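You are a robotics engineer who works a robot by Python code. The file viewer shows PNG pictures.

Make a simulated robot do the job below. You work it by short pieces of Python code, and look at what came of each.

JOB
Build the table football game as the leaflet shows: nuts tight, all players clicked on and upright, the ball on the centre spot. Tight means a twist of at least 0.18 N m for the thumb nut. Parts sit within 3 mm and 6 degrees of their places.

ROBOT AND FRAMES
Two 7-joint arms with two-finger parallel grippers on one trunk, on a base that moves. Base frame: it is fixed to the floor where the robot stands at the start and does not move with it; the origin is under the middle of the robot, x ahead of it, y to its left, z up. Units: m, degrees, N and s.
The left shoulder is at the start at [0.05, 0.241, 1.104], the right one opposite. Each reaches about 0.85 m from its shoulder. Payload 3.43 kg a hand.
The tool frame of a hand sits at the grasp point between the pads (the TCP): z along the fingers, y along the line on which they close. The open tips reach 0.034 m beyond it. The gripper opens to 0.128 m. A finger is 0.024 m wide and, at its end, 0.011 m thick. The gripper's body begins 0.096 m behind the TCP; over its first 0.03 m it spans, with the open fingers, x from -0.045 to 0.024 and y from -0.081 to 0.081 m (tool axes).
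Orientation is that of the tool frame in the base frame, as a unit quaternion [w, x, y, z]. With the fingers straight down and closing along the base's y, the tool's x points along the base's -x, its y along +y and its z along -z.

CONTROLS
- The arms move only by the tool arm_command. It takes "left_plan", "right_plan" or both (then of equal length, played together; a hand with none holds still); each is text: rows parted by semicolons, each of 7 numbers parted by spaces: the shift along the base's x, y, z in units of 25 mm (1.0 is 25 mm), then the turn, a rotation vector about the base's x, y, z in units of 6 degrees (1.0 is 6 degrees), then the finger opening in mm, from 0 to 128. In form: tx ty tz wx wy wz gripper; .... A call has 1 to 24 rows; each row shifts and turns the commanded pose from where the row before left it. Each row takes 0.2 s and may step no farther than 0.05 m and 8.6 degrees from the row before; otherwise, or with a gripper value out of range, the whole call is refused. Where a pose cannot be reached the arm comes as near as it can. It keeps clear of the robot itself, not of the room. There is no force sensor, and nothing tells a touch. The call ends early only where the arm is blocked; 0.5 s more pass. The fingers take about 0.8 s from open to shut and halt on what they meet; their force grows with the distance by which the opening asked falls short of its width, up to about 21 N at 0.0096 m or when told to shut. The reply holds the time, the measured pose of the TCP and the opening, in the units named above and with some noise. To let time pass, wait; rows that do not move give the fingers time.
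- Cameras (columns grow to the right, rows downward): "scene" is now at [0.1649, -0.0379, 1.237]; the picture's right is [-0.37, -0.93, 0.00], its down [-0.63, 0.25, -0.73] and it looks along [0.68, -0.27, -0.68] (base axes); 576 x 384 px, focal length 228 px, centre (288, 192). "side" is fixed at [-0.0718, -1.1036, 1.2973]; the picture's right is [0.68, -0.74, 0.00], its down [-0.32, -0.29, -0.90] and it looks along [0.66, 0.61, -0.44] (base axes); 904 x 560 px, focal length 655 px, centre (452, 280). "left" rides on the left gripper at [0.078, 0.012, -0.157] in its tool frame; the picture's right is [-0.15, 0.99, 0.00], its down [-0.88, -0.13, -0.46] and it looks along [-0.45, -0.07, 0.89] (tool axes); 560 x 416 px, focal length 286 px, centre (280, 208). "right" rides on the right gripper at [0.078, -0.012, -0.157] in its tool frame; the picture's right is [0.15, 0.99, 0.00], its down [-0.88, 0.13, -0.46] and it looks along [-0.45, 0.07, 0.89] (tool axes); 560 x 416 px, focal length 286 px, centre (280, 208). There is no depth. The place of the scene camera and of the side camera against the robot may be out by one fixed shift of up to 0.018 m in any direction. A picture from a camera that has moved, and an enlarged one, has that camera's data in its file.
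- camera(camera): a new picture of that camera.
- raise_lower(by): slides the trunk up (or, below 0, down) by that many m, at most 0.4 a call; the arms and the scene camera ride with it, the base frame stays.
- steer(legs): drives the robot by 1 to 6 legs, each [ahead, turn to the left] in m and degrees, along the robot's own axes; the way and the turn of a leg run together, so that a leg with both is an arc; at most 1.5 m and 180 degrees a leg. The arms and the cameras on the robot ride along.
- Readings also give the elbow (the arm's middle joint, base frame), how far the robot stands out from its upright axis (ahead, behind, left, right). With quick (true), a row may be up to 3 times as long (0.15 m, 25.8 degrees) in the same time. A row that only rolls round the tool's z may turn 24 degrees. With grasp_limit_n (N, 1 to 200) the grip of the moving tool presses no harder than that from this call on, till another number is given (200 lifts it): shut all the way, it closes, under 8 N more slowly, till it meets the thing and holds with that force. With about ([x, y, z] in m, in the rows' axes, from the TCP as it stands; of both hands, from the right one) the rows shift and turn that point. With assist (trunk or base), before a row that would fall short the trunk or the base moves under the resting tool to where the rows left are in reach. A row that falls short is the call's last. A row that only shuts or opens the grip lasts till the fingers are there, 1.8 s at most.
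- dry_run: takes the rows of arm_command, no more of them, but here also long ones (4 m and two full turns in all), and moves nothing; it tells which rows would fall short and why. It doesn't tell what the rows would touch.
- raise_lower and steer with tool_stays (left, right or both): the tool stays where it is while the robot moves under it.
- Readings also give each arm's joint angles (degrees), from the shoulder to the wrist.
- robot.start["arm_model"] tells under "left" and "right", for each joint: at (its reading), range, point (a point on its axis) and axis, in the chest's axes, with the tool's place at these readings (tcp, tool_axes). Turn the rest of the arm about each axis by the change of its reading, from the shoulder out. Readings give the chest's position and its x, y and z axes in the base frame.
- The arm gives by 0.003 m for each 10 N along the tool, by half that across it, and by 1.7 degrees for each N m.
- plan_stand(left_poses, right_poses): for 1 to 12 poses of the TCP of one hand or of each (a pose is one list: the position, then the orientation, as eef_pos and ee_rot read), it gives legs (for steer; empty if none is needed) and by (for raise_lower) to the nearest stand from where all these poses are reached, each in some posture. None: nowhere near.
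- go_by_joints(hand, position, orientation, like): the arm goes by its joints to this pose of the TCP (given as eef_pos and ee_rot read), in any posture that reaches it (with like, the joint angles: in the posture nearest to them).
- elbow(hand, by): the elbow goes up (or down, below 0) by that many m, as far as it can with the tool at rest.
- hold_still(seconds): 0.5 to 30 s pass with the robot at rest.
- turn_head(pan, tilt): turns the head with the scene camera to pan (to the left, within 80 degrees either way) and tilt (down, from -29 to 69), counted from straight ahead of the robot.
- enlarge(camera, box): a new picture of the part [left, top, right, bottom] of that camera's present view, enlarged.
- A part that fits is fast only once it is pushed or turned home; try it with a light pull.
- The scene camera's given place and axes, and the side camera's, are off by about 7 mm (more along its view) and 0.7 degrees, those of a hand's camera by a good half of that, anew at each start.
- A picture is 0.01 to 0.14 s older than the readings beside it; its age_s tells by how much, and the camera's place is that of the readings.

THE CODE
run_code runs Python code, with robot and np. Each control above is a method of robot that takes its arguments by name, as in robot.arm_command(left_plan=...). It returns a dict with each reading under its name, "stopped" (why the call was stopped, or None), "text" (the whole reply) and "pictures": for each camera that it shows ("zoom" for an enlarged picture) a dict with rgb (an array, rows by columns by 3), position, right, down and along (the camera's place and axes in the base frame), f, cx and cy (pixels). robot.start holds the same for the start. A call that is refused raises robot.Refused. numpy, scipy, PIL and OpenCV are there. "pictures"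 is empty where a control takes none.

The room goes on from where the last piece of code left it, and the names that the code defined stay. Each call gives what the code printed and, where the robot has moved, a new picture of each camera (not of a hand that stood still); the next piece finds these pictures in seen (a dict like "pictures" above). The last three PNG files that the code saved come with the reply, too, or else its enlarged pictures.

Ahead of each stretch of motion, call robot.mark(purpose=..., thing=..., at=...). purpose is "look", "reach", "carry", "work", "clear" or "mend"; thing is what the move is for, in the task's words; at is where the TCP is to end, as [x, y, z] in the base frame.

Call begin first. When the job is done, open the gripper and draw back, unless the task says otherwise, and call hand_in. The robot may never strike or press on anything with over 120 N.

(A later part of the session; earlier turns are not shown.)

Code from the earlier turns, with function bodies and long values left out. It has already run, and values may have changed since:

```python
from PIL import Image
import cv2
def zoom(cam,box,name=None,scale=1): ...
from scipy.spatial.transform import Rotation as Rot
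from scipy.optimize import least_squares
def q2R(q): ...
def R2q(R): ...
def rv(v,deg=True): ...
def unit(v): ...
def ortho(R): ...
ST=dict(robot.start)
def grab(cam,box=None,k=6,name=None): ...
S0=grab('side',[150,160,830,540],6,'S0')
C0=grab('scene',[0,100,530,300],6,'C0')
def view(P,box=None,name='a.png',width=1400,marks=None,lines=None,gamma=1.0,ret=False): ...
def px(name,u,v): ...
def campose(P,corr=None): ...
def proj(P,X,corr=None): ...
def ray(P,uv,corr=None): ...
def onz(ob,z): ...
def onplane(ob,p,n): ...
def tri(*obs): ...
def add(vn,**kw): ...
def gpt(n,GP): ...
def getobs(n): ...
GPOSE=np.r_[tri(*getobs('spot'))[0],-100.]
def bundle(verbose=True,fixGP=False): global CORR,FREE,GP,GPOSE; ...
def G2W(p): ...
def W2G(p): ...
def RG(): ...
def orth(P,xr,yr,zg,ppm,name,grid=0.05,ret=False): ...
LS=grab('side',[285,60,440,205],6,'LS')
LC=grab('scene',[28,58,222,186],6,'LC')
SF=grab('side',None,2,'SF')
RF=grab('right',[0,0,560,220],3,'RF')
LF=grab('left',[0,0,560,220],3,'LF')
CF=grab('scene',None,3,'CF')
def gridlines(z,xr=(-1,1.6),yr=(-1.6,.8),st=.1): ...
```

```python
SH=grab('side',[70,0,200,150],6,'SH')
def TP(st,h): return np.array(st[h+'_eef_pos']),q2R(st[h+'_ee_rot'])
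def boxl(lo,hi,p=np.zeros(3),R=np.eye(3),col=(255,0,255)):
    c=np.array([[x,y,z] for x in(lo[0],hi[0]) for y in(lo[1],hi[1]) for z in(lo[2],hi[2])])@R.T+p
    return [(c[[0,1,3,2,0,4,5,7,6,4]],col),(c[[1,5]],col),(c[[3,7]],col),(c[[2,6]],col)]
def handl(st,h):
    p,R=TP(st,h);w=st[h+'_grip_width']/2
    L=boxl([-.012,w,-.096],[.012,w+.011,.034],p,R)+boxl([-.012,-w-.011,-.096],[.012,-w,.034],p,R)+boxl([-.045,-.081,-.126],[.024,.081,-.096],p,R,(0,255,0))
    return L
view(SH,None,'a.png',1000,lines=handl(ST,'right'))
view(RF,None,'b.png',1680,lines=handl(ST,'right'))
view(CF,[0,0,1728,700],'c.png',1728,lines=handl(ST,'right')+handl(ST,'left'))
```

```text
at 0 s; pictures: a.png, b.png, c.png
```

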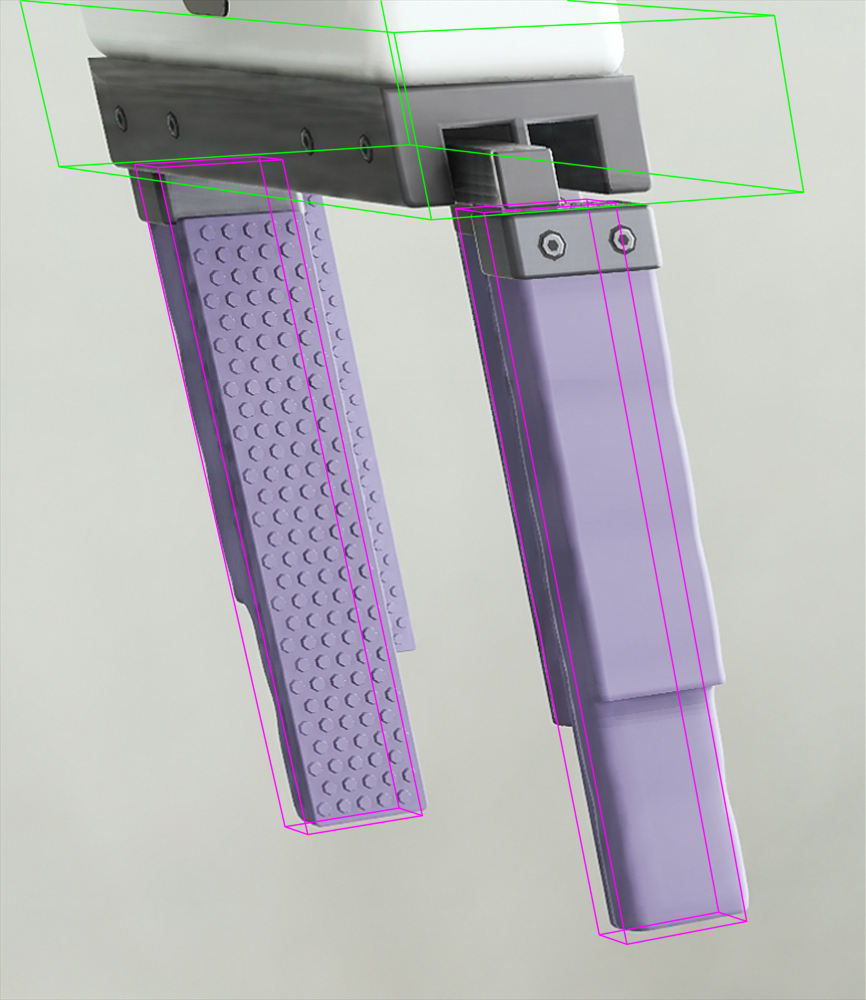

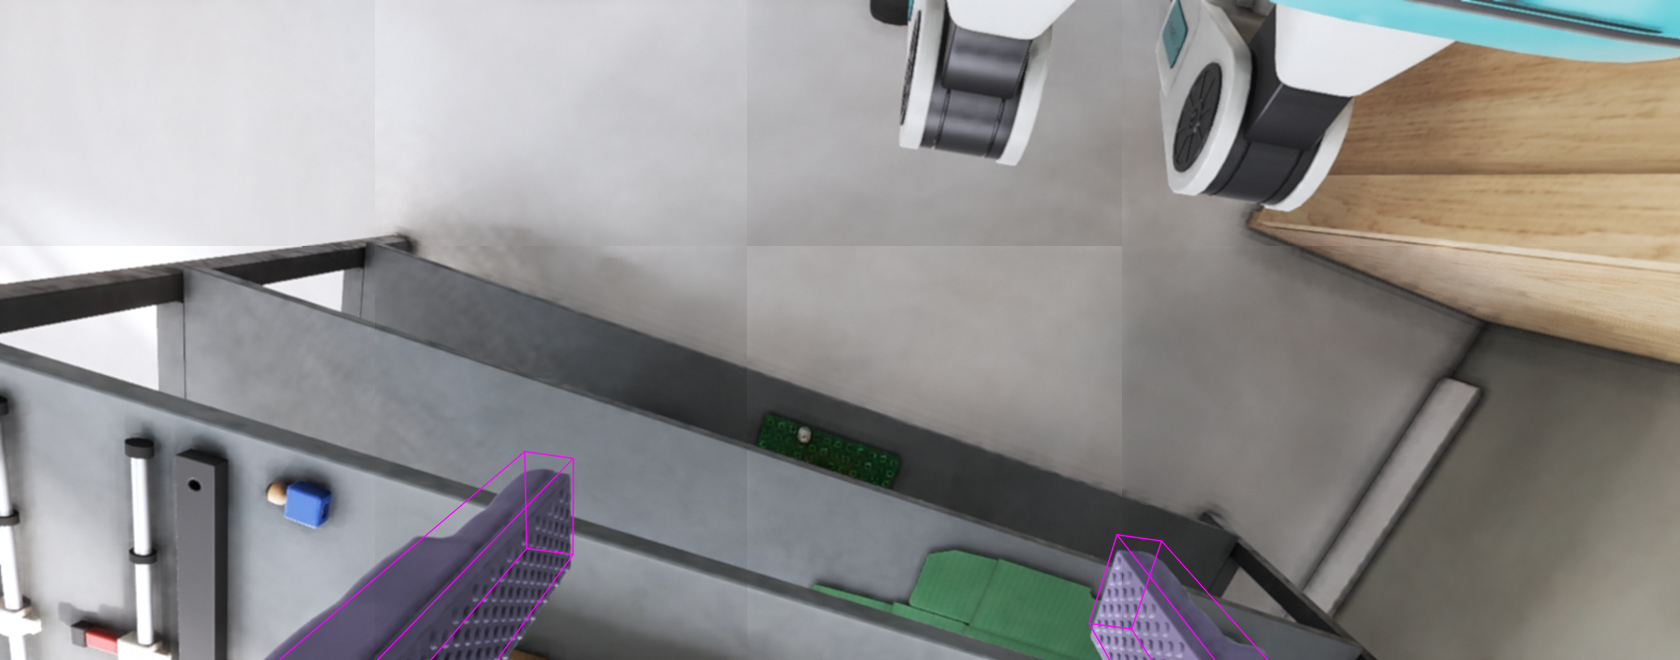

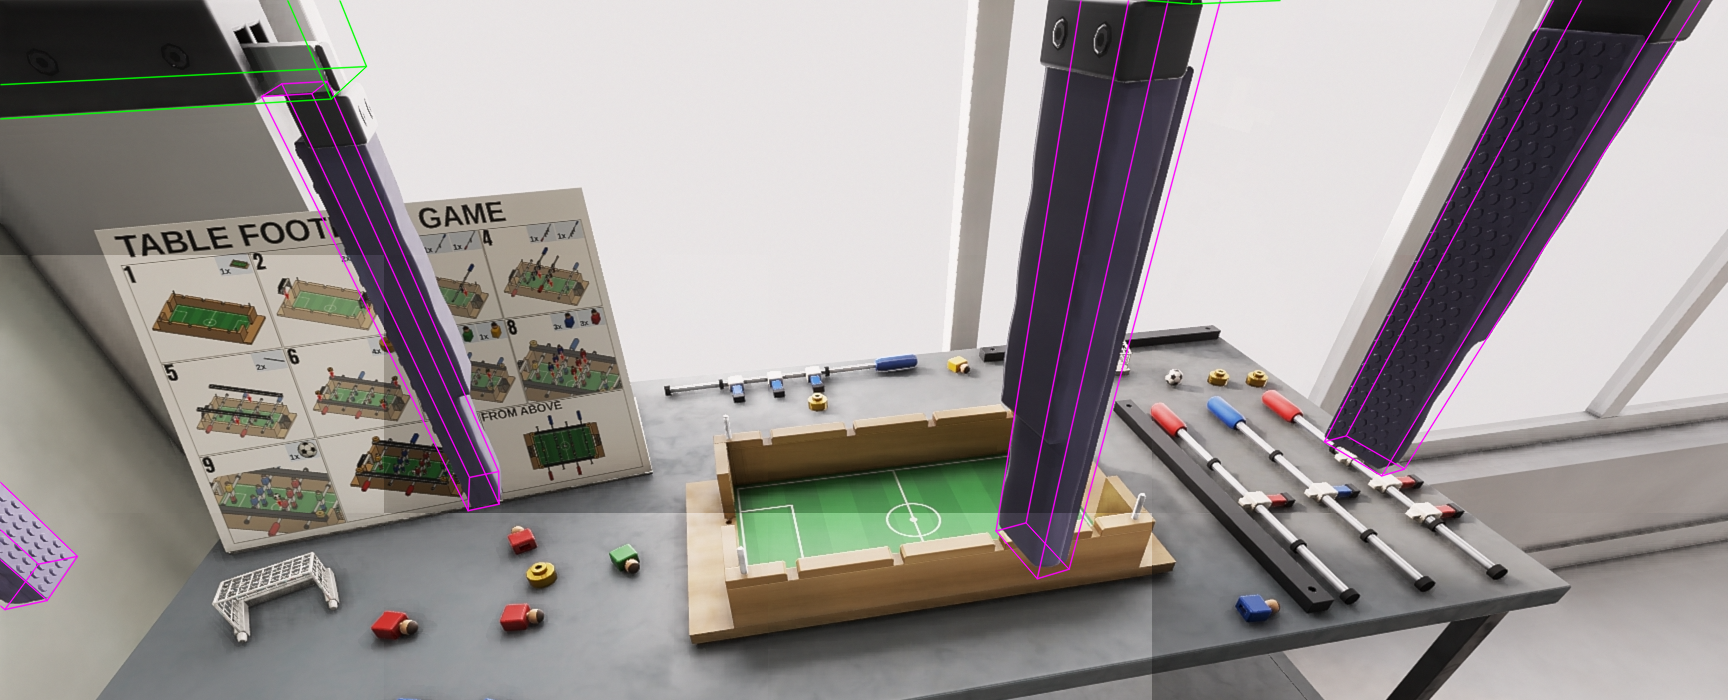

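```python
view(S0,[1350,1130,1750,1480],'a.png',1200,gamma=.7)
view(C0,[2440,540,2760,650],'b.png',1500,gamma=.7)
view(S0,[2350,1480,2780,1830],'c.png',1250,gamma=1.3)
```

```text
at 0 s; pictures: a.png, b.png, c.png
```

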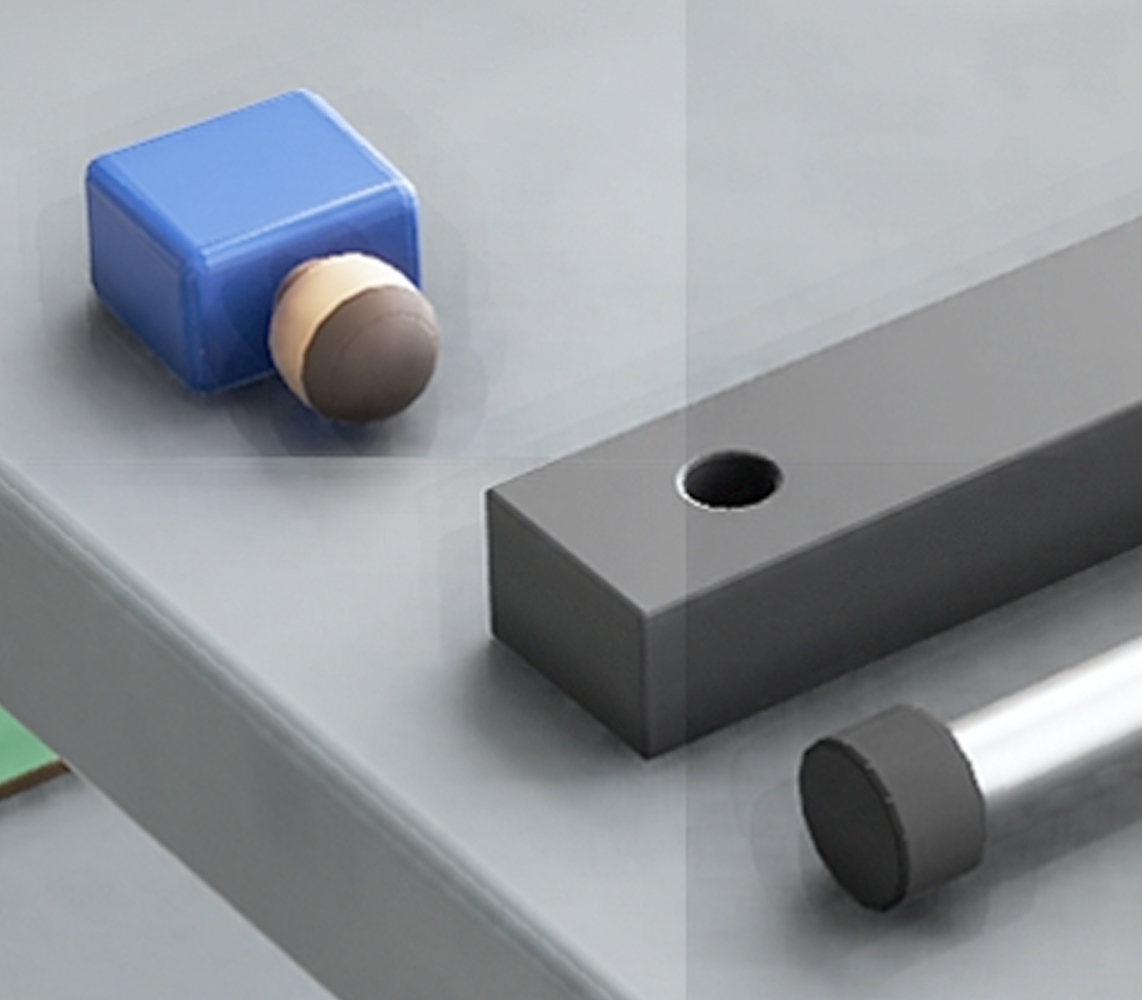

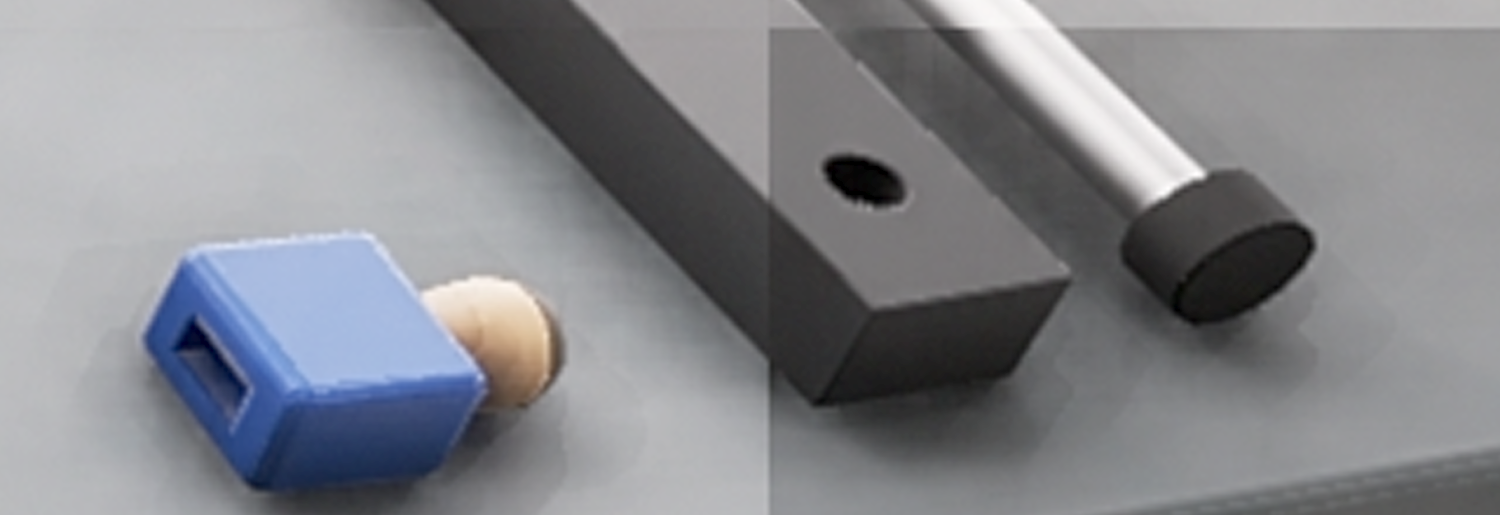

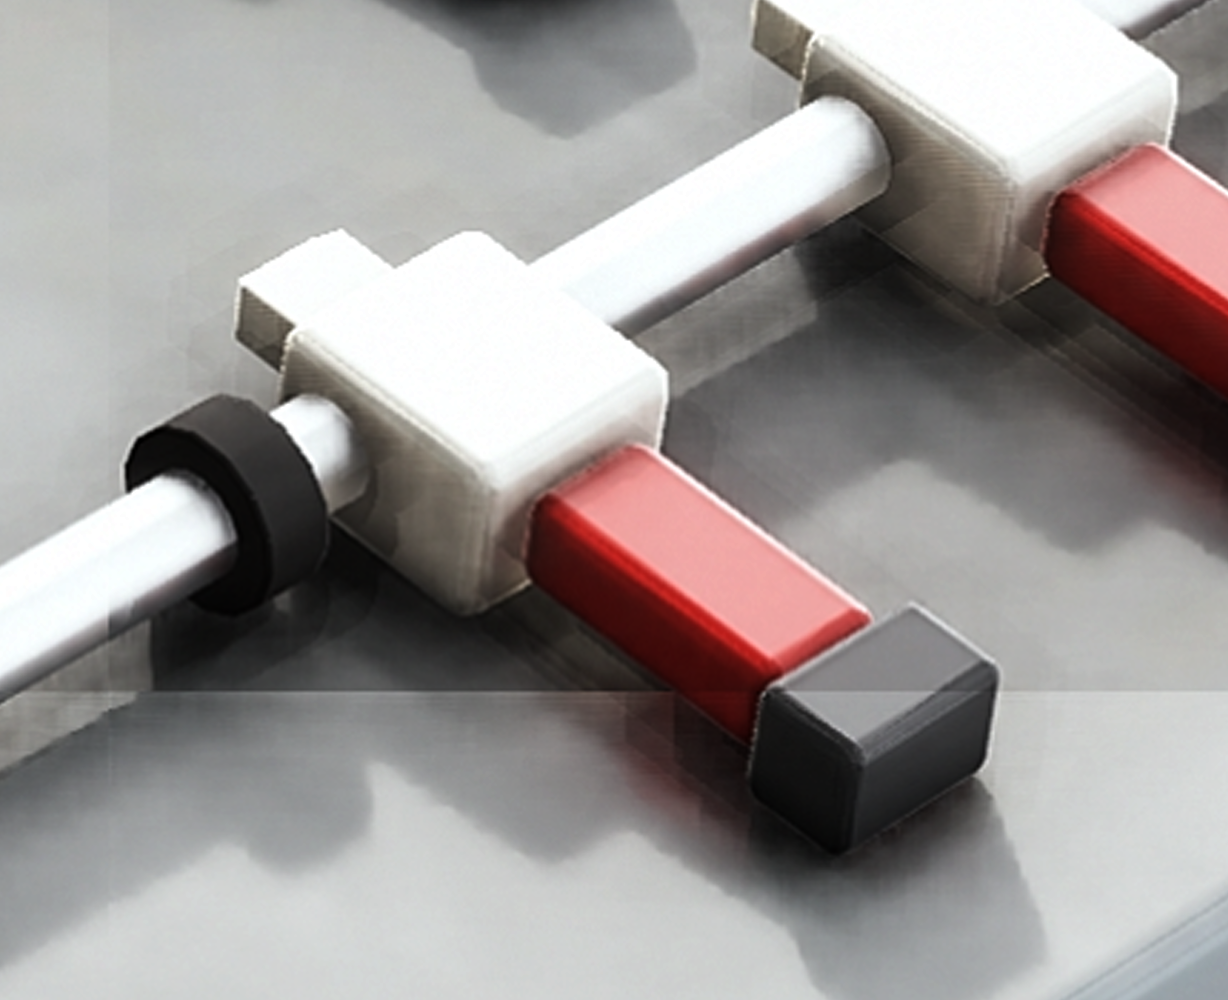

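```python
def T2(a,b,va='a.png',vb='b.png'):
    X,e=tri(px(va,*a),px(vb,*b)); return np.r_[W2G(X)*1000,e.max()*1000]
def ong(ob,zg): return W2G(onz(ob,GPOSE[2]+zg/1000))*1000
def onG(ob,ax,val):
    n=np.zeros(3);n[ax]=1
    return W2G(onplane(ob,G2W(n*val/1000),RG()@n))*1000
print('rail',T2((487,491),(870,309)),T2((647,614),(1072,273)),T2((492,636),(820,405)),T2((649,759),(1007,374)))
print('hole',ong(px('a.png',679,484),-2.3),ong(px('a.png',782,476),-2.3))
print('player',T2((84,166),(298,391)),T2((198,258),(488,377)),T2((303,84),(190,247)),T2((417,187),(372,231)),T2((201,396),(436,478)),T2((92,296),(255,494)))
print('head',T2((355,338),(494,342)))
zt=-16.3
for nm,uv,z in [('peg tip a',(240,277),zt+8.5+3),('peg tip b',(341,229),zt+8.5+3),('hub a',(292,330),zt+16.5),('hub b',(478,226),zt+16.5),('hub c',(490,474),zt+16.5),('hub d',(670,372),zt+16.5),('foot',(858,756),zt+14),('foot',(1002,668),zt+14),('foot',(912,601),zt+14)]:
    print(nm,ong(px('c.png',*uv),z))
print(onG(px('c.png',236,330),1,-98.5),onG(px('c.png',240,277),1,-98.5))
for uv in [(200,313),(250,388),(232,432),(175,350)]: print('socket',onG(px('b.png',*uv),0,256))
```

```text
rail [ 318.817  -188.172    -2.6389    0.1871] [ 340.5764 -188.0218   -2.3398    0.1422] [ 319.5156 -188.5754  -15.6286    0.3134] [ 340.3845 -188.1428  -15.9129    0.1281]
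hole [ 327.769  -176.2553   -2.3   ] [ 331.7958 -169.2415   -2.3   ]
player [ 258.9907 -187.3559   -2.7564    0.7319] [ 277.5693 -188.7265   -2.3141    0.0554] [ 260.563  -167.4618   -2.3073    0.1051] [ 279.2888 -168.6901   -2.5378    0.0529] [ 277.5447 -189.1617  -15.5076    0.1323] [ 259.2932 -187.8879  -15.5413    0.1973]
head [ 287.0999 -180.0107   -8.3978    0.09  ]
peg tip a [510.5055 -95.2258  -4.8   ]
peg tip b [511.0928 -85.6243  -4.8   ]
hub a [ 521.1043 -101.4767    0.2   ]
hub b [521.0335 -82.722    0.2   ]
hub c [ 540.2282 -102.0259    0.2   ]
hub d [540.302  -84.1083   0.2   ]
foot [ 573.1373 -101.6545   -2.3   ]
foot [573.1073 -87.2954  -2.3   ]
foot [564.8328 -86.833   -2.3   ]
[513.4201 -98.5     -6.0555] [513.3716 -98.5     -1.4502]
socket [ 256.     -175.7641   -2.0855]
socket [ 256.     -184.5236   -3.5235]
socket [ 256.     -185.0436   -8.9557]
socket [ 256.     -175.1768   -7.6572]
at 0 s; pictures: none, as the robot has not moved
```

```python
for i in range(3):
    for h in('left','right'):
        p=robot.camera(camera=h)['pictures'][h]; print(h,p['position'],p['along'],p['right'],p['age_s'])
print(open('now.json').read()[:1500])
print([m for m in dir(robot) if not m.startswith('_')])
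r=robot.dry_run(left_plan='4 0 0 0 0 0 100'); print(r)
r=robot.dry_run(left_plan='14 0 -8 0 0 0 100'); print(r)
Rd=np.diag([-1.,1,-1])
for nm,pg,yaw in [('rail2',[.39,.37,.02],0),('rod',[-.06,.358,.02],0)]:
    R=RG()@rv([0,0,yaw])@Rd
    for h in('left','right'):
        try: print(nm,h,robot.plan_stand(**{h+'_poses':[list(G2W(pg))+R2q(R)]}))
        except Exception as e: print(e)
```

```text
left [0.3549 0.097  1.2616] [ 0.4513 -0.0665 -0.8899] [0.1463 0.9893 0.0003] 0.106
right [ 0.2241 -0.2306  1.2836] [ 0.4509  0.0672 -0.8901] [-0.1466  0.9892  0.0004] 0.108
left [0.3549 0.097  1.2616] [ 0.4513 -0.0665 -0.8899] [0.1463 0.9893 0.0003] 0.106
right [ 0.2241 -0.2306  1.2836] [ 0.4509  0.0672 -0.8901] [-0.1466  0.9892  0.0004] 0.108
left [0.3549 0.097  1.2616] [ 0.4513 -0.0665 -0.8899] [0.1463 0.9893 0.0003] 0.106
right [ 0.2241 -0.2306  1.2836] [ 0.4509  0.0672 -0.8901] [-0.1466  0.9892  0.0004] 0.108
{"scene": "pics/001_scene", "right": "pics/001_right", "left": "pics/001_left", "side": "pics/001_side"}
['Refused', 'start']
{'stopped': None, 'text': 'every row is in reach', 'every row is in reach': '', 'pictures': {}}
{'stopped': None, 'text': 'left hand would fall short: row 1 (row 1: the arm is stretched; short by 0.18 m and 0.0 degrees; no clear posture reaches the last pose from here; it does with the base 0.2 m ahead and 0.0 to the left; with assist the robot looks for a place from which the rows are in reach)', 'left hand would fall short': 'row 1 (row 1: the arm is stretched; short by 0.18 m and 0.0 degrees; no clear posture reaches the last pose from here; it does with the base 0.2 m ahead and 0.0 to the left; with assist the robot looks for a place from which the rows are in reach)', 'pictures': {}}
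rail2 left {'stopped': None, 'text': 'legs: [[0.0, -66.4], [1.3098, 0.0], [0.0, 66.4]]\nby: 0.0', 'legs': [[0.0, -66.4], [1.3098, 0.0], [0.0, 66.4]], 'by': 0.0, 'pictures': {}}
rail2 right {'stopped': None, 'text': 'legs: [[0.0, -66.4], [1.3098, 0.0], [0.0, 156.4]]\nby: 0.0', 'legs': [[0.0, -66.4], [1.3098, 0.0], [0.0, 156.4]], 'by': 0.0, 'pictures': {}}
rod left {'stopped': None, 'text': 'legs: None\nby: None', 'legs': None, 'by': None, 'pictures': {}}
rod right {'stopped': None, 'text': 'legs: None\nby: None', 'legs': None, 'by': None, 'pictures': {}}
at 0 s; pictures: scene, side
```

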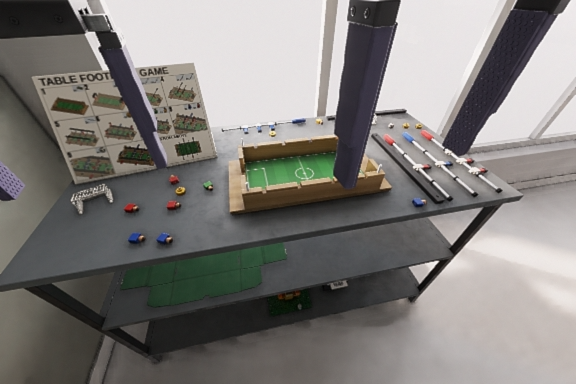

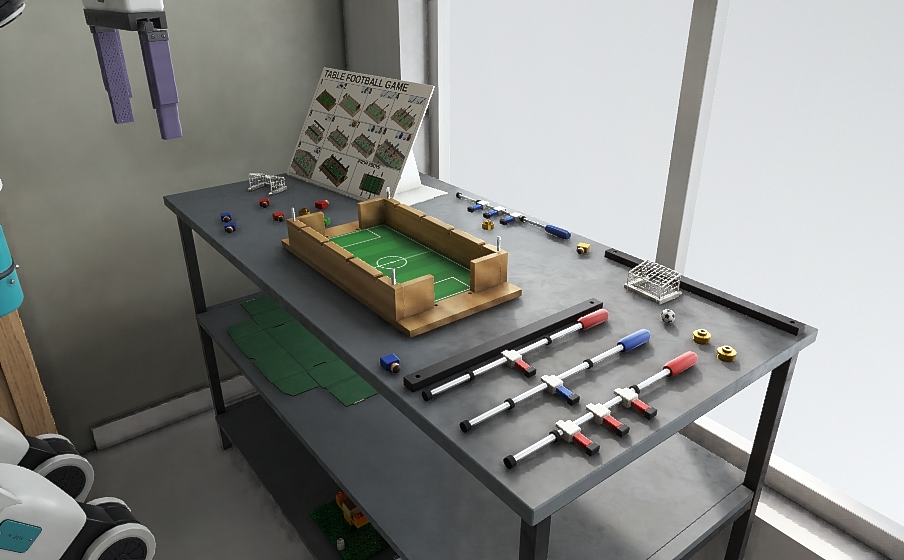

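```python
AM=robot.start['arm_model']
class Arm:
    def __init__(s,h):
        m=AM[h]; s.q0=np.radians(m['at']); s.lim=np.radians(m['range']); s.pt=np.array(m['point']); s.ax=np.array([unit(a) for a in m['axis']])
        s.p0=np.array(m['tcp']); s.R0=ortho(np.array(m['tool_axes']).T)
        s.K=[np.array([[0,-a[2],a[1]],[a[2],0,-a[0]],[-a[1],a[0],0]]) for a in s.ax]; s.K2=[k@k for k in s.K]
    def fk(s,q,full=False):
        R=np.eye(3);t=np.zeros(3);P=np.zeros((7,3));A=np.zeros((7,3))
        for i in range(7):
            P[i]=R@s.pt[i]+t;A[i]=R@s.ax[i]
            d=q[i]-s.q0[i];Ri=np.eye(3)+np.sin(d)*s.K[i]+(1-np.cos(d))*s.K2[i]
            t=t+R@(s.pt[i]-Ri@s.pt[i]);R=R@Ri
        p=R@s.p0+t;Rt=R@s.R0
        if not full: return p,Rt
        J=np.vstack([np.cross(A,p-P).T,A.T]); return p,Rt,J,P
    def ik(s,p,R,q,it=60,marg=3,null=0.0):
        q=q.copy();lo=s.lim[:,0]+np.radians(marg);hi=s.lim[:,1]-np.radians(marg);mid=s.lim.mean(1);rng=(s.lim[:,1]-s.lim[:,0])/2
        for k in range(it):
            pp,RR,J,_=s.fk(q,True); e=np.r_[p-pp,0.3*Rot.from_matrix(R@RR.T).as_rotvec()]; J[3:]*=.3
            if np.abs(e).max()<2e-4 and (null==0 or k>8): break
            n=np.linalg.norm(e)
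            if n>.15: e*=.15/n
            W=np.ones(7)
            for _ in range(3):
                Jw=J*W; Ji=Jw.T@np.linalg.inv(Jw@Jw.T+2e-4*np.eye(6)); dq=Ji@e
                if null and k<it-15:
                    g=-((q-mid)/rng)**3*null*W; dq+=g-Ji@(Jw@g)
                bad=((q+dq>hi)&(dq>0)|(q+dq<lo)&(dq<0))&(W>0)&((q>=hi-1e-6)|(q<=lo+1e-6))
                if not bad.any(): break
                W[bad]=0
            q=np.clip(q+dq*W,lo,hi)
        pp,RR=s.fk(q); return q,np.linalg.norm(p-pp)+.3*np.linalg.norm(Rot.from_matrix(R@RR.T).as_rotvec())
ARM={h:Arm(h) for h in('left','right')}
def legs2G(legs):
    x,y,h=0,0,0
    for a,t in legs:
        x+=a*np.cos(np.radians(h));y+=a*np.sin(np.radians(h));h+=t
    return W2G([x,y,0])[:2]*1000,h-GPOSE[3]
for Y in (.05,.1,.15,.2,.25,.3,.33):
    for h in('left','right'):
        r=robot.plan_stand(**{h+'_poses':[list(G2W([-.06,Y,.02]))+R2q(RG()@Rd)]})
        print(Y,h,legs2G(r['legs']) if r['legs'] else r['legs'],r['by'])
view(SF,[1100,400,1808,1120],'a.png',1000)
print(W2G(onz((SF,np.array([1808,1110.])),0)),W2G(onz((SF,np.array([1420,905.])),0)))
print(W2G(onz((CF,np.array([1728,560.])),0)),W2G(onz((CF,np.array([1540,590.])),0)))
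```

```text
0.05 left (array([  27.2826, -521.5063]), np.float64(70.25811316218258)) 0.0
0.05 right (array([-194.0766, -561.5974]), np.float64(115.25811316218258)) 0.0
0.1 left (array([ 100.9973, -508.0149]), np.float64(70.25811316218258)) 0.0
0.1 right (array([-194.0766, -561.5974]), np.float64(130.25811316218258)) 0.0
0.15 left (array([ -46.4925, -534.9113]), np.float64(40.25811316218258)) 0.0
0.15 right (array([-194.0766, -561.5974]), np.float64(160.25811316218258)) 0.0
0.2 left (array([ 100.9973, -508.0149]), np.float64(40.25811316218258)) 0.0
0.2 right (array([ -46.4925, -534.9113]), np.float64(160.25811316218258)) 0.0
0.25 left (array([ 100.9973, -508.0149]), np.float64(40.25811316218258)) 0.0
0.25 right (array([ -46.4925, -534.9113]), np.float64(160.25811316218258)) 0.0
0.3 left None None
0.3 right None None
0.33 left None None
0.33 right None None
[ 0.7077  0.9807 -0.7972] [ 0.2069  0.9381 -0.7972]
[ 2.3868  0.359  -0.7972] [ 1.7915  0.3657 -0.7972]
at 0 s; pictures: scene, side, a.png
```

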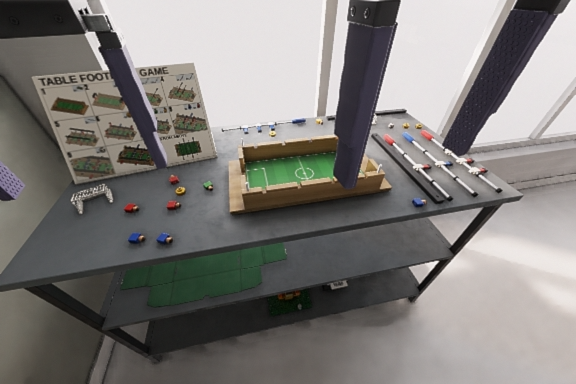

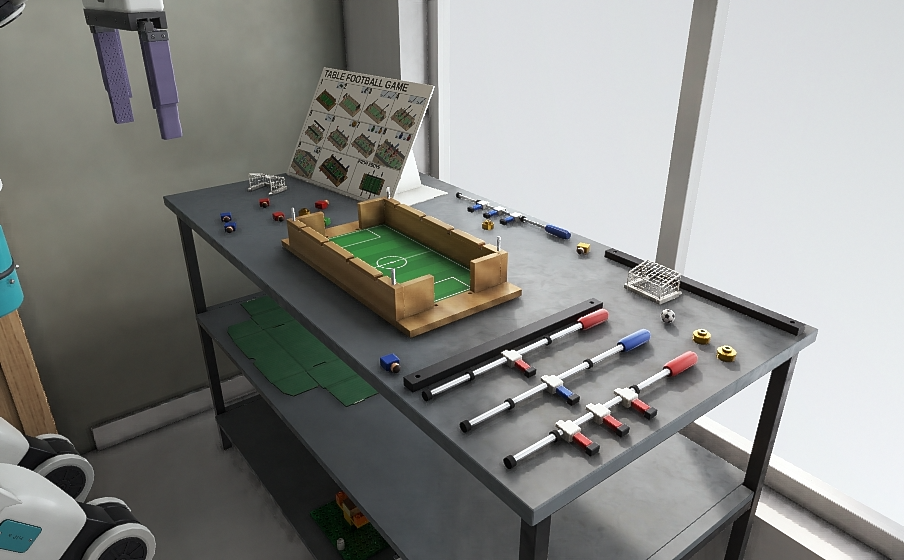

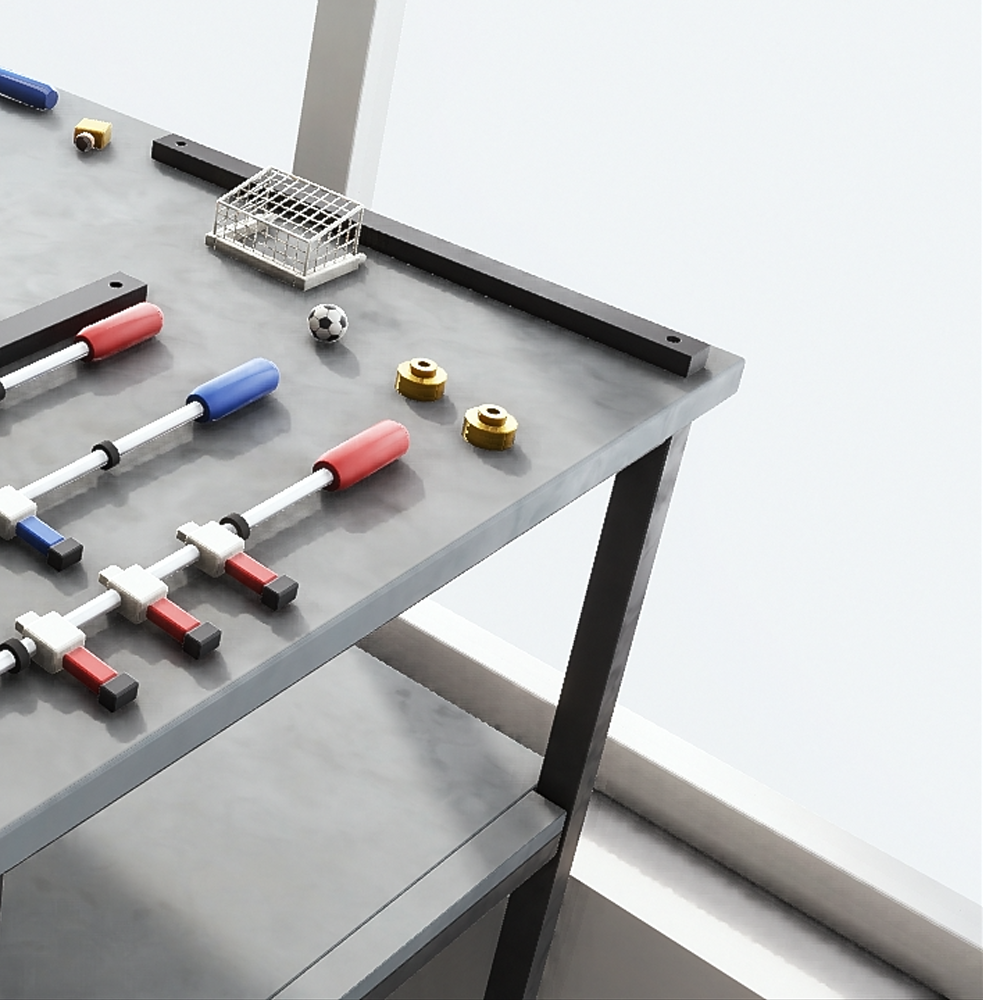

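```python
view(S0,[520,40,880,240],'a.png',1440)
view(C0,[380,470,720,710],'b.png',1360)
view(S0,[2800,560,3260,900],'c.png',1380)
```

```text
at 0 s; pictures: a.png, b.png, c.png
```

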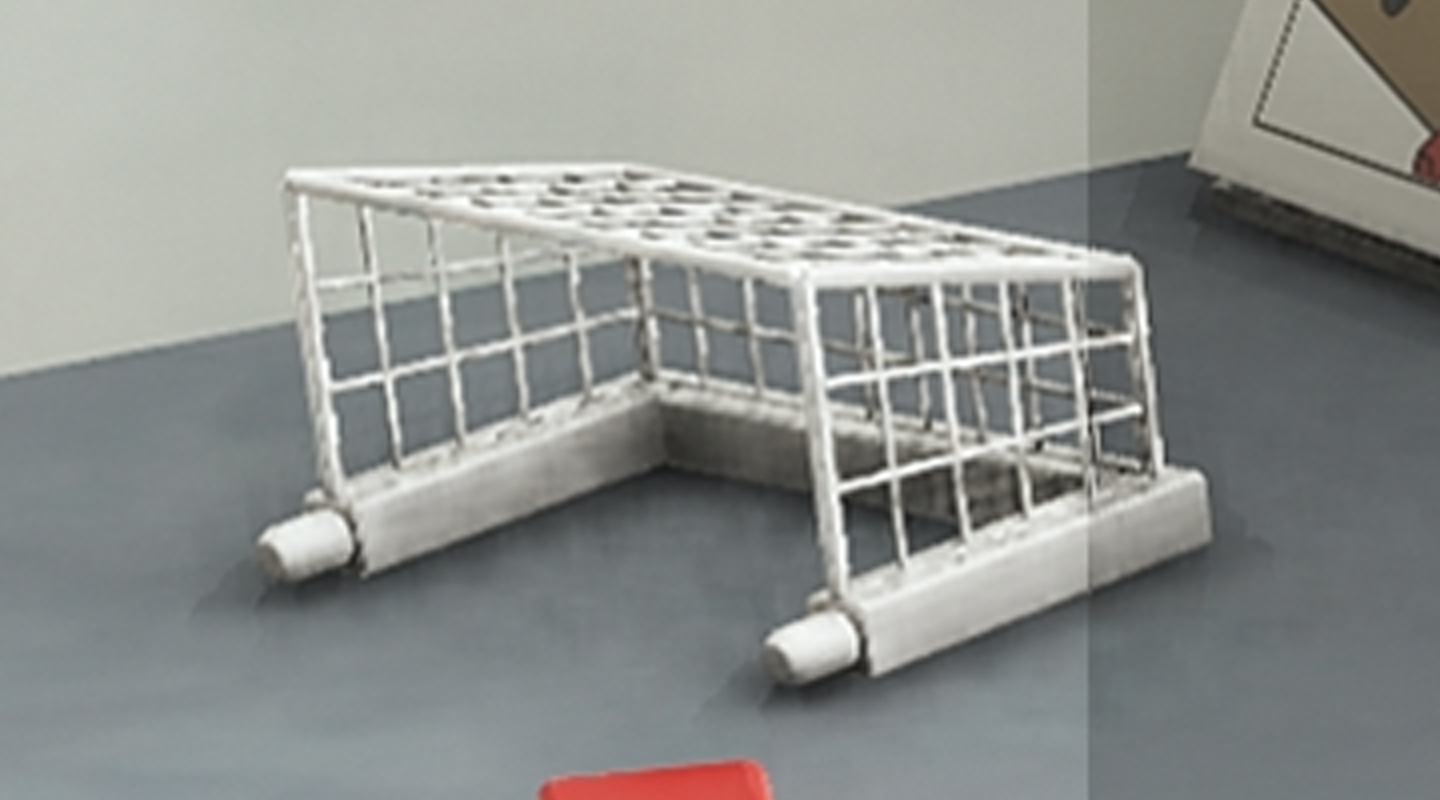

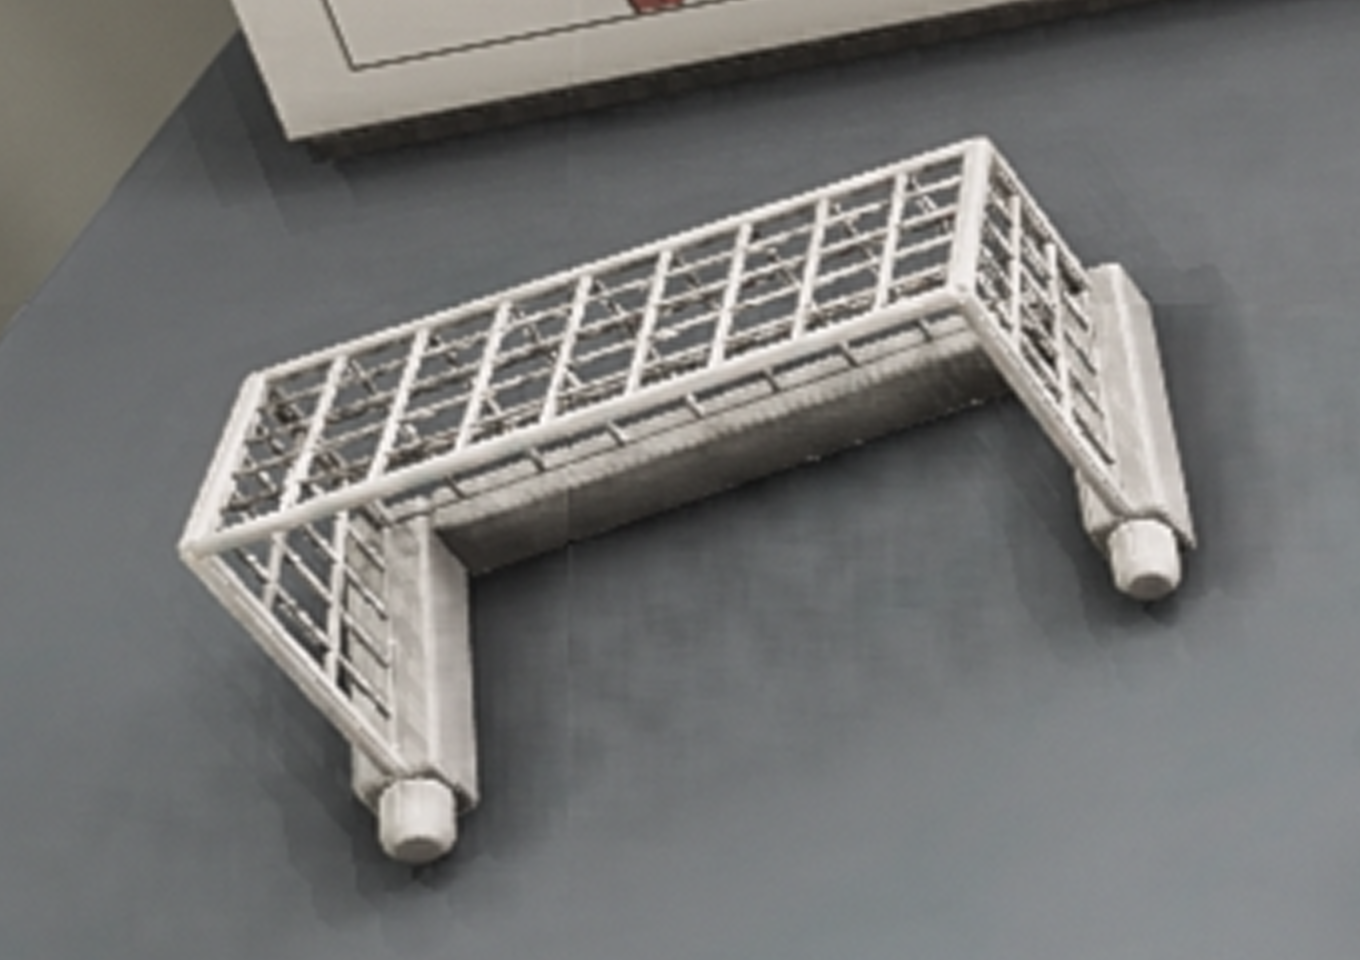

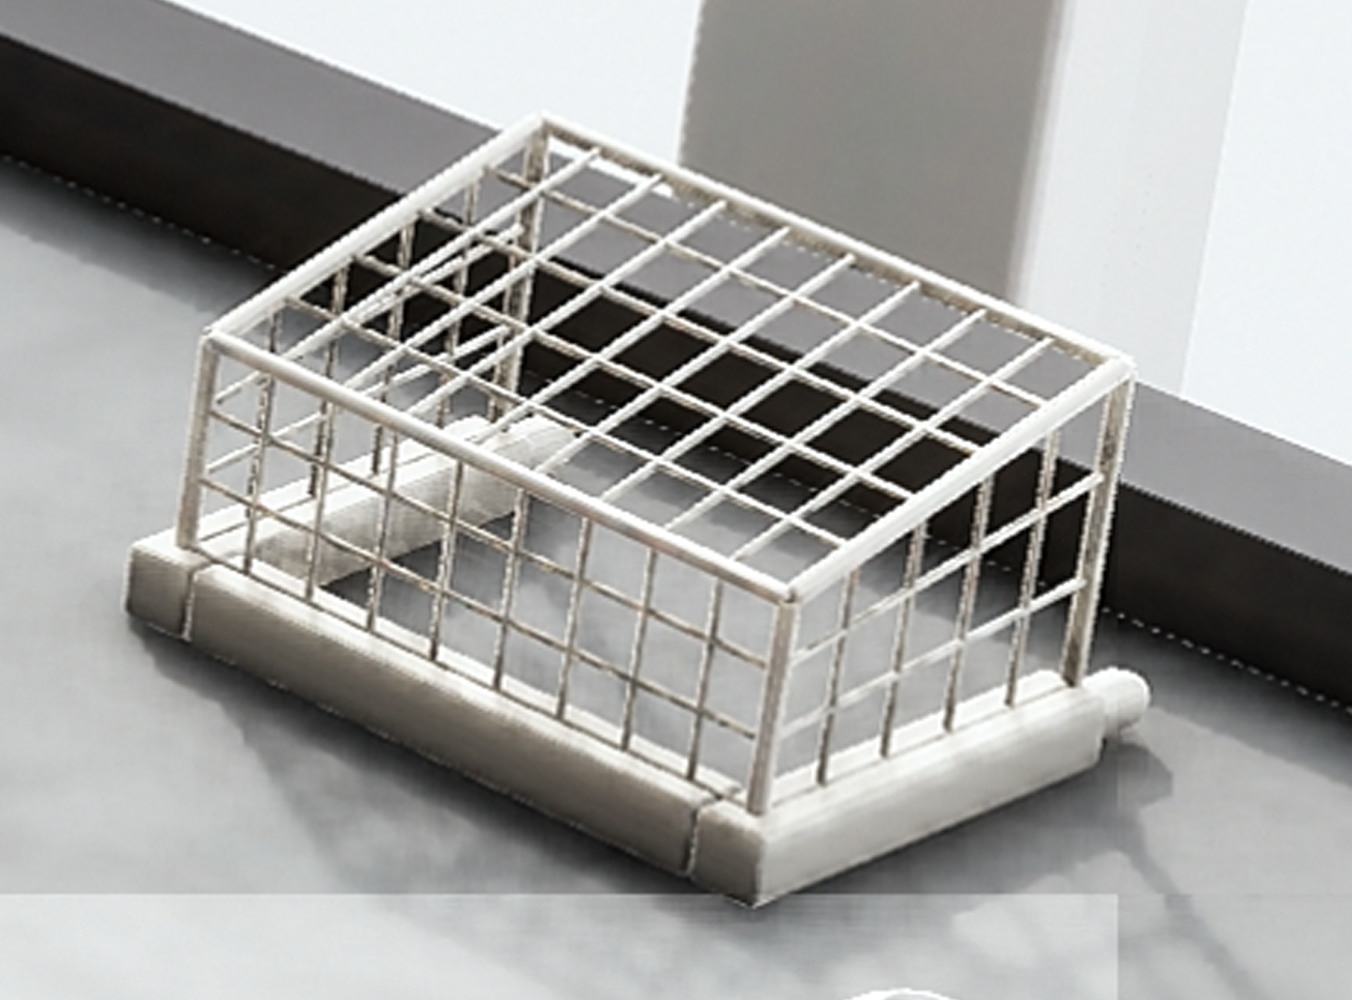

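```python
TZ=-.016
# lying goal: x_g up; ang = G-direction of z_g
def lyR(ang):
    z=np.array([np.cos(np.radians(ang)),np.sin(np.radians(ang)),0]);x=np.array([0,0,1.]);return np.array([x,np.cross(z,x),z]).T
GD=dict(w=35,a=4,H=50,pl=8,D1=38,D2=29,z1=1,z2=46)
def goalpt(n,d):
    s=1 if n[-1]=='+' else -1;n=n[:-1]
    return np.array(dict(tip=[0,s*d['w'],-d['pl']],nb=[d['D1'],s*d['w'],d['z1']],nt=[d['D2'],s*d['w'],d['z2']],tfo=[-d['a'],s*(d['w']+d['a']),d['H']],tbo=[d['a'],s*(d['w']+d['a']),d['H']],bfo=[-d['a'],s*(d['w']+d['a']),0],bfi=[-d['a'],s*(d['w']-d['a']),0],ci=[-d['a'],s*(d['w']-d['a']),d['H']-2*d['a']])[n])/1000
print(lyR(110))
# for goal1 y_g=z x x : with z=+Y -> y=+X
o1=[(n,px('a.png',*u)) for n,u in {'tip-':(269,562),'tip+':(777,664),'nb-':(293,180),'nb+':(800,277),'nt+':(1133,262),'tfo+':(1213,540),'tbo+':(1203,473),'bfo+':(872,677),'bfi-':(364,576),'ci-':(666,464)}.items()]
o1+=[(n,px('b.png',*u)) for n,u in {'tip-':(420,848),'tip+':(1151,586),'nb-':(190,549),'nb+':(962,292),'nt+':(979,146),'nt-':(255,381),'ci-':(470,576),'bfi-':(478,806),'bfo+':(1196,547)}.items()]
o2=[(n,px('c.png',*u)) for n,u in {'nb+':(542,122),'nb-':(1124,366),'nt+':(212,337),'nt-':(790,596),'tfo-':(756,908),'tbo-':(764,818),'tfo+':(124,612),'tbo+':(132,546),'bfo-':(1100,762)}.items()]
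dk=list(GD)
def gres(x):
    d=dict(zip(dk,x[6:]));r=[]
    for o,p in((o1,x[:3]),(o2,x[3:6])):
        for n,(P,uv) in o:
            X=np.array([p[0]/1000,p[1]/1000,TZ+d['a']/1000])+lyR(p[2])@goalpt(n,d); r+=list(proj(P,G2W(X))-uv)
    return np.array(r)
s=least_squares(gres,np.r_[-580,-10,115,355,320,-90,[GD[k] for k in dk]],loss='soft_l1');print(s.x,np.round(gres(s.x),1))
GD=dict(zip(dk,s.x[6:]));GOAL1=s.x[:3];GOAL2=s.x[3:6];print(GD)
print('leaflet bl',T2((1192,166),(290,140)))
view(LS,None,'a.png',930);view(LC,None,'b.png',1164)
```

```text
[[ 0.      0.9397 -0.342 ]
 [ 0.      0.342   0.9397]
 [ 1.     -0.      0.    ]]
[-584.6751   -7.124   113.4927  350.6784  331.2648  -92.2692   34.9305    3.6668   51.4465    9.2479   37.7877   26.7534    1.1447   48.0272] [-0.2 -0.9 -0.3 -0.6 -0.3  0.1  0.6 -0.1 -0.6  0.1 -0.2 -0.2  0.4 -0.2 -0.4 -0.2 -0.1 -0.7 -0.8 -1.   0.2  0.1 -0.  -0.2  1.6  0.  -0.4 -0.   0.1 -0.6  1.5
 -0.6 -0.6  0.   0.2 -0.1 -0.2  0.4 -0.3 -0.   0.5 -0.2 -0.1  0.2  0.3 -0.1 -0.6 -0.2  0.3  7.  -0.1 -0.6  0.1 -0.6 -0.2  0.3]
{'w': np.float64(34.93051833884893), 'a': np.float64(3.6668177678538134), 'H': np.float64(51.4464601841697), 'pl': np.float64(9.247890508172256), 'D1': np.float64(37.78774521095852), 'D2': np.float64(26.753399619101312), 'z1': np.float64(1.14470975085407), 'z2': np.float64(48.02722646369438)}
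leaflet bl [-683.4358  106.3442  -11.6839    0.0227]
at 0 s; pictures: a.png, b.png
```

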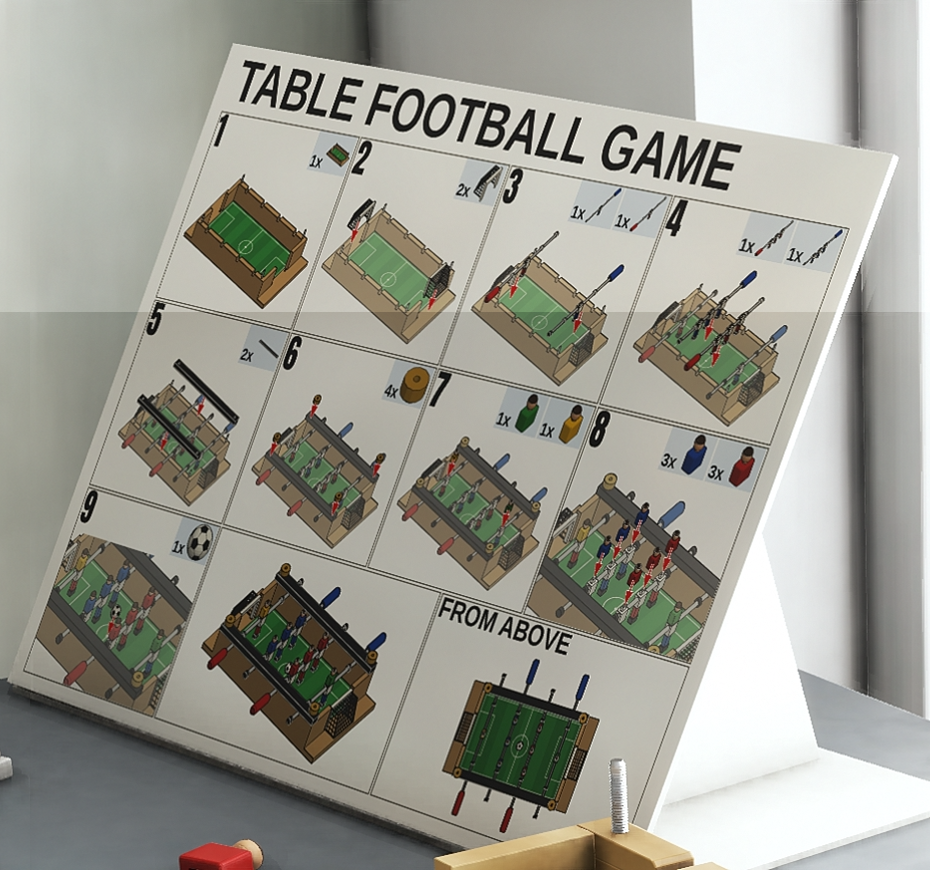

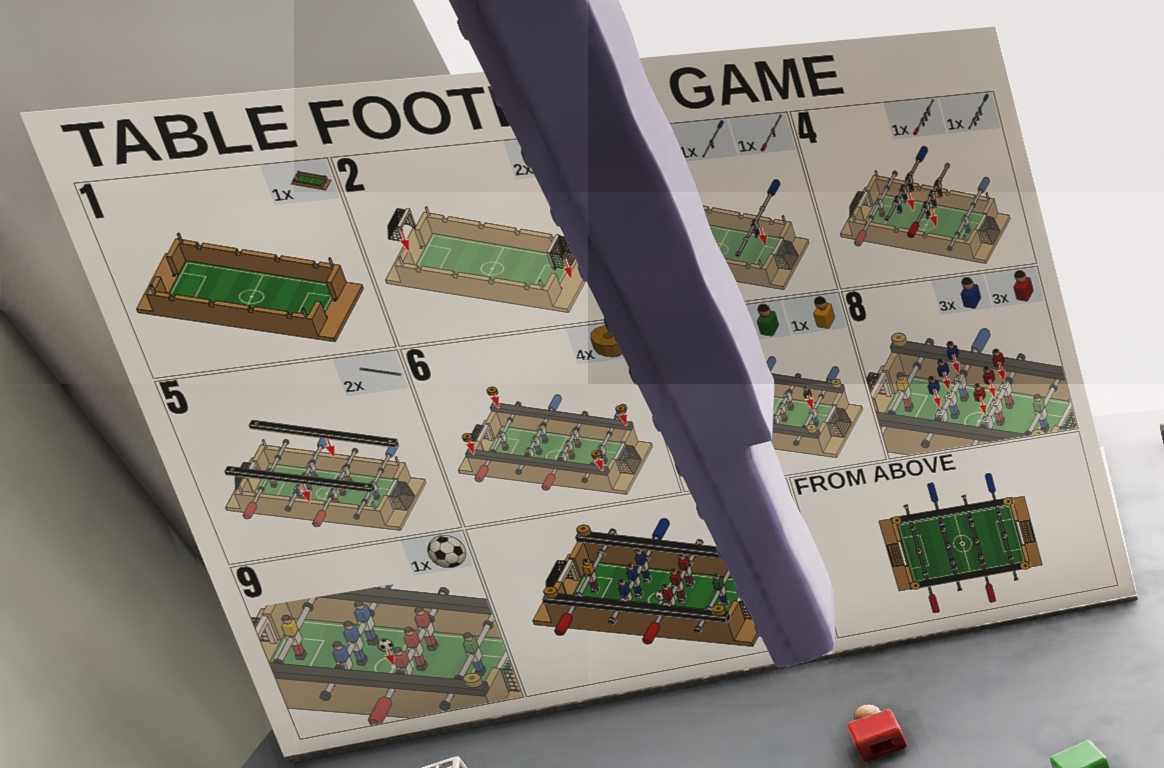

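```python
tl=T2((233,44),(20,113));tr=T2((893,155),(996,27));bl=T2((7,681),(284,757));print(tl,tr,bl)
LEAF=(bl[:3]/1000,tl[:3]/1000,tr[:3]/1000)
ex=(tr-tl)[:3]/1000;ey=(bl-tl)[:3]/1000
def leaf(P,u0,u1,v0,v1,ppm=6000):
    U,V=np.meshgrid(np.linspace(u0,u1,int((u1-u0)*np.linalg.norm(ex)*ppm)),np.linspace(v0,v1,int((v1-v0)*np.linalg.norm(ey)*ppm)))
    W=G2W(tl[:3]/1000+U[...,None]*ex+V[...,None]*ey);uv=proj(P,W).astype(np.float32)-.5
    return cv2.remap(P['rgb'],uv[...,0],uv[...,1],cv2.INTER_CUBIC)
g=lambda o:(255*np.clip(o/200.,0,1)**.7).astype(np.uint8)
Image.fromarray(np.hstack([g(leaf(LS,.68,.93,.68,1,8000)),g(leaf(LC,.68,.93,.68,1,8000))])).save('a.png')
Image.fromarray(np.vstack([g(leaf(LC,.02,.5,.1,.4,7000)),g(leaf(LS,.02,.5,.1,.4,7000))])).save('b.png')
orth(C0,[-.24,.24],[-.13,.13],0,2500,'c.png')
```

```text
[-703.3997  253.5258  248.2002    0.5596] [-287.2646  310.6601  248.2334    0.162 ] [-683.2034  105.8077  -11.2901    0.0111]
at 0 s; pictures: a.png, b.png, c.png
```

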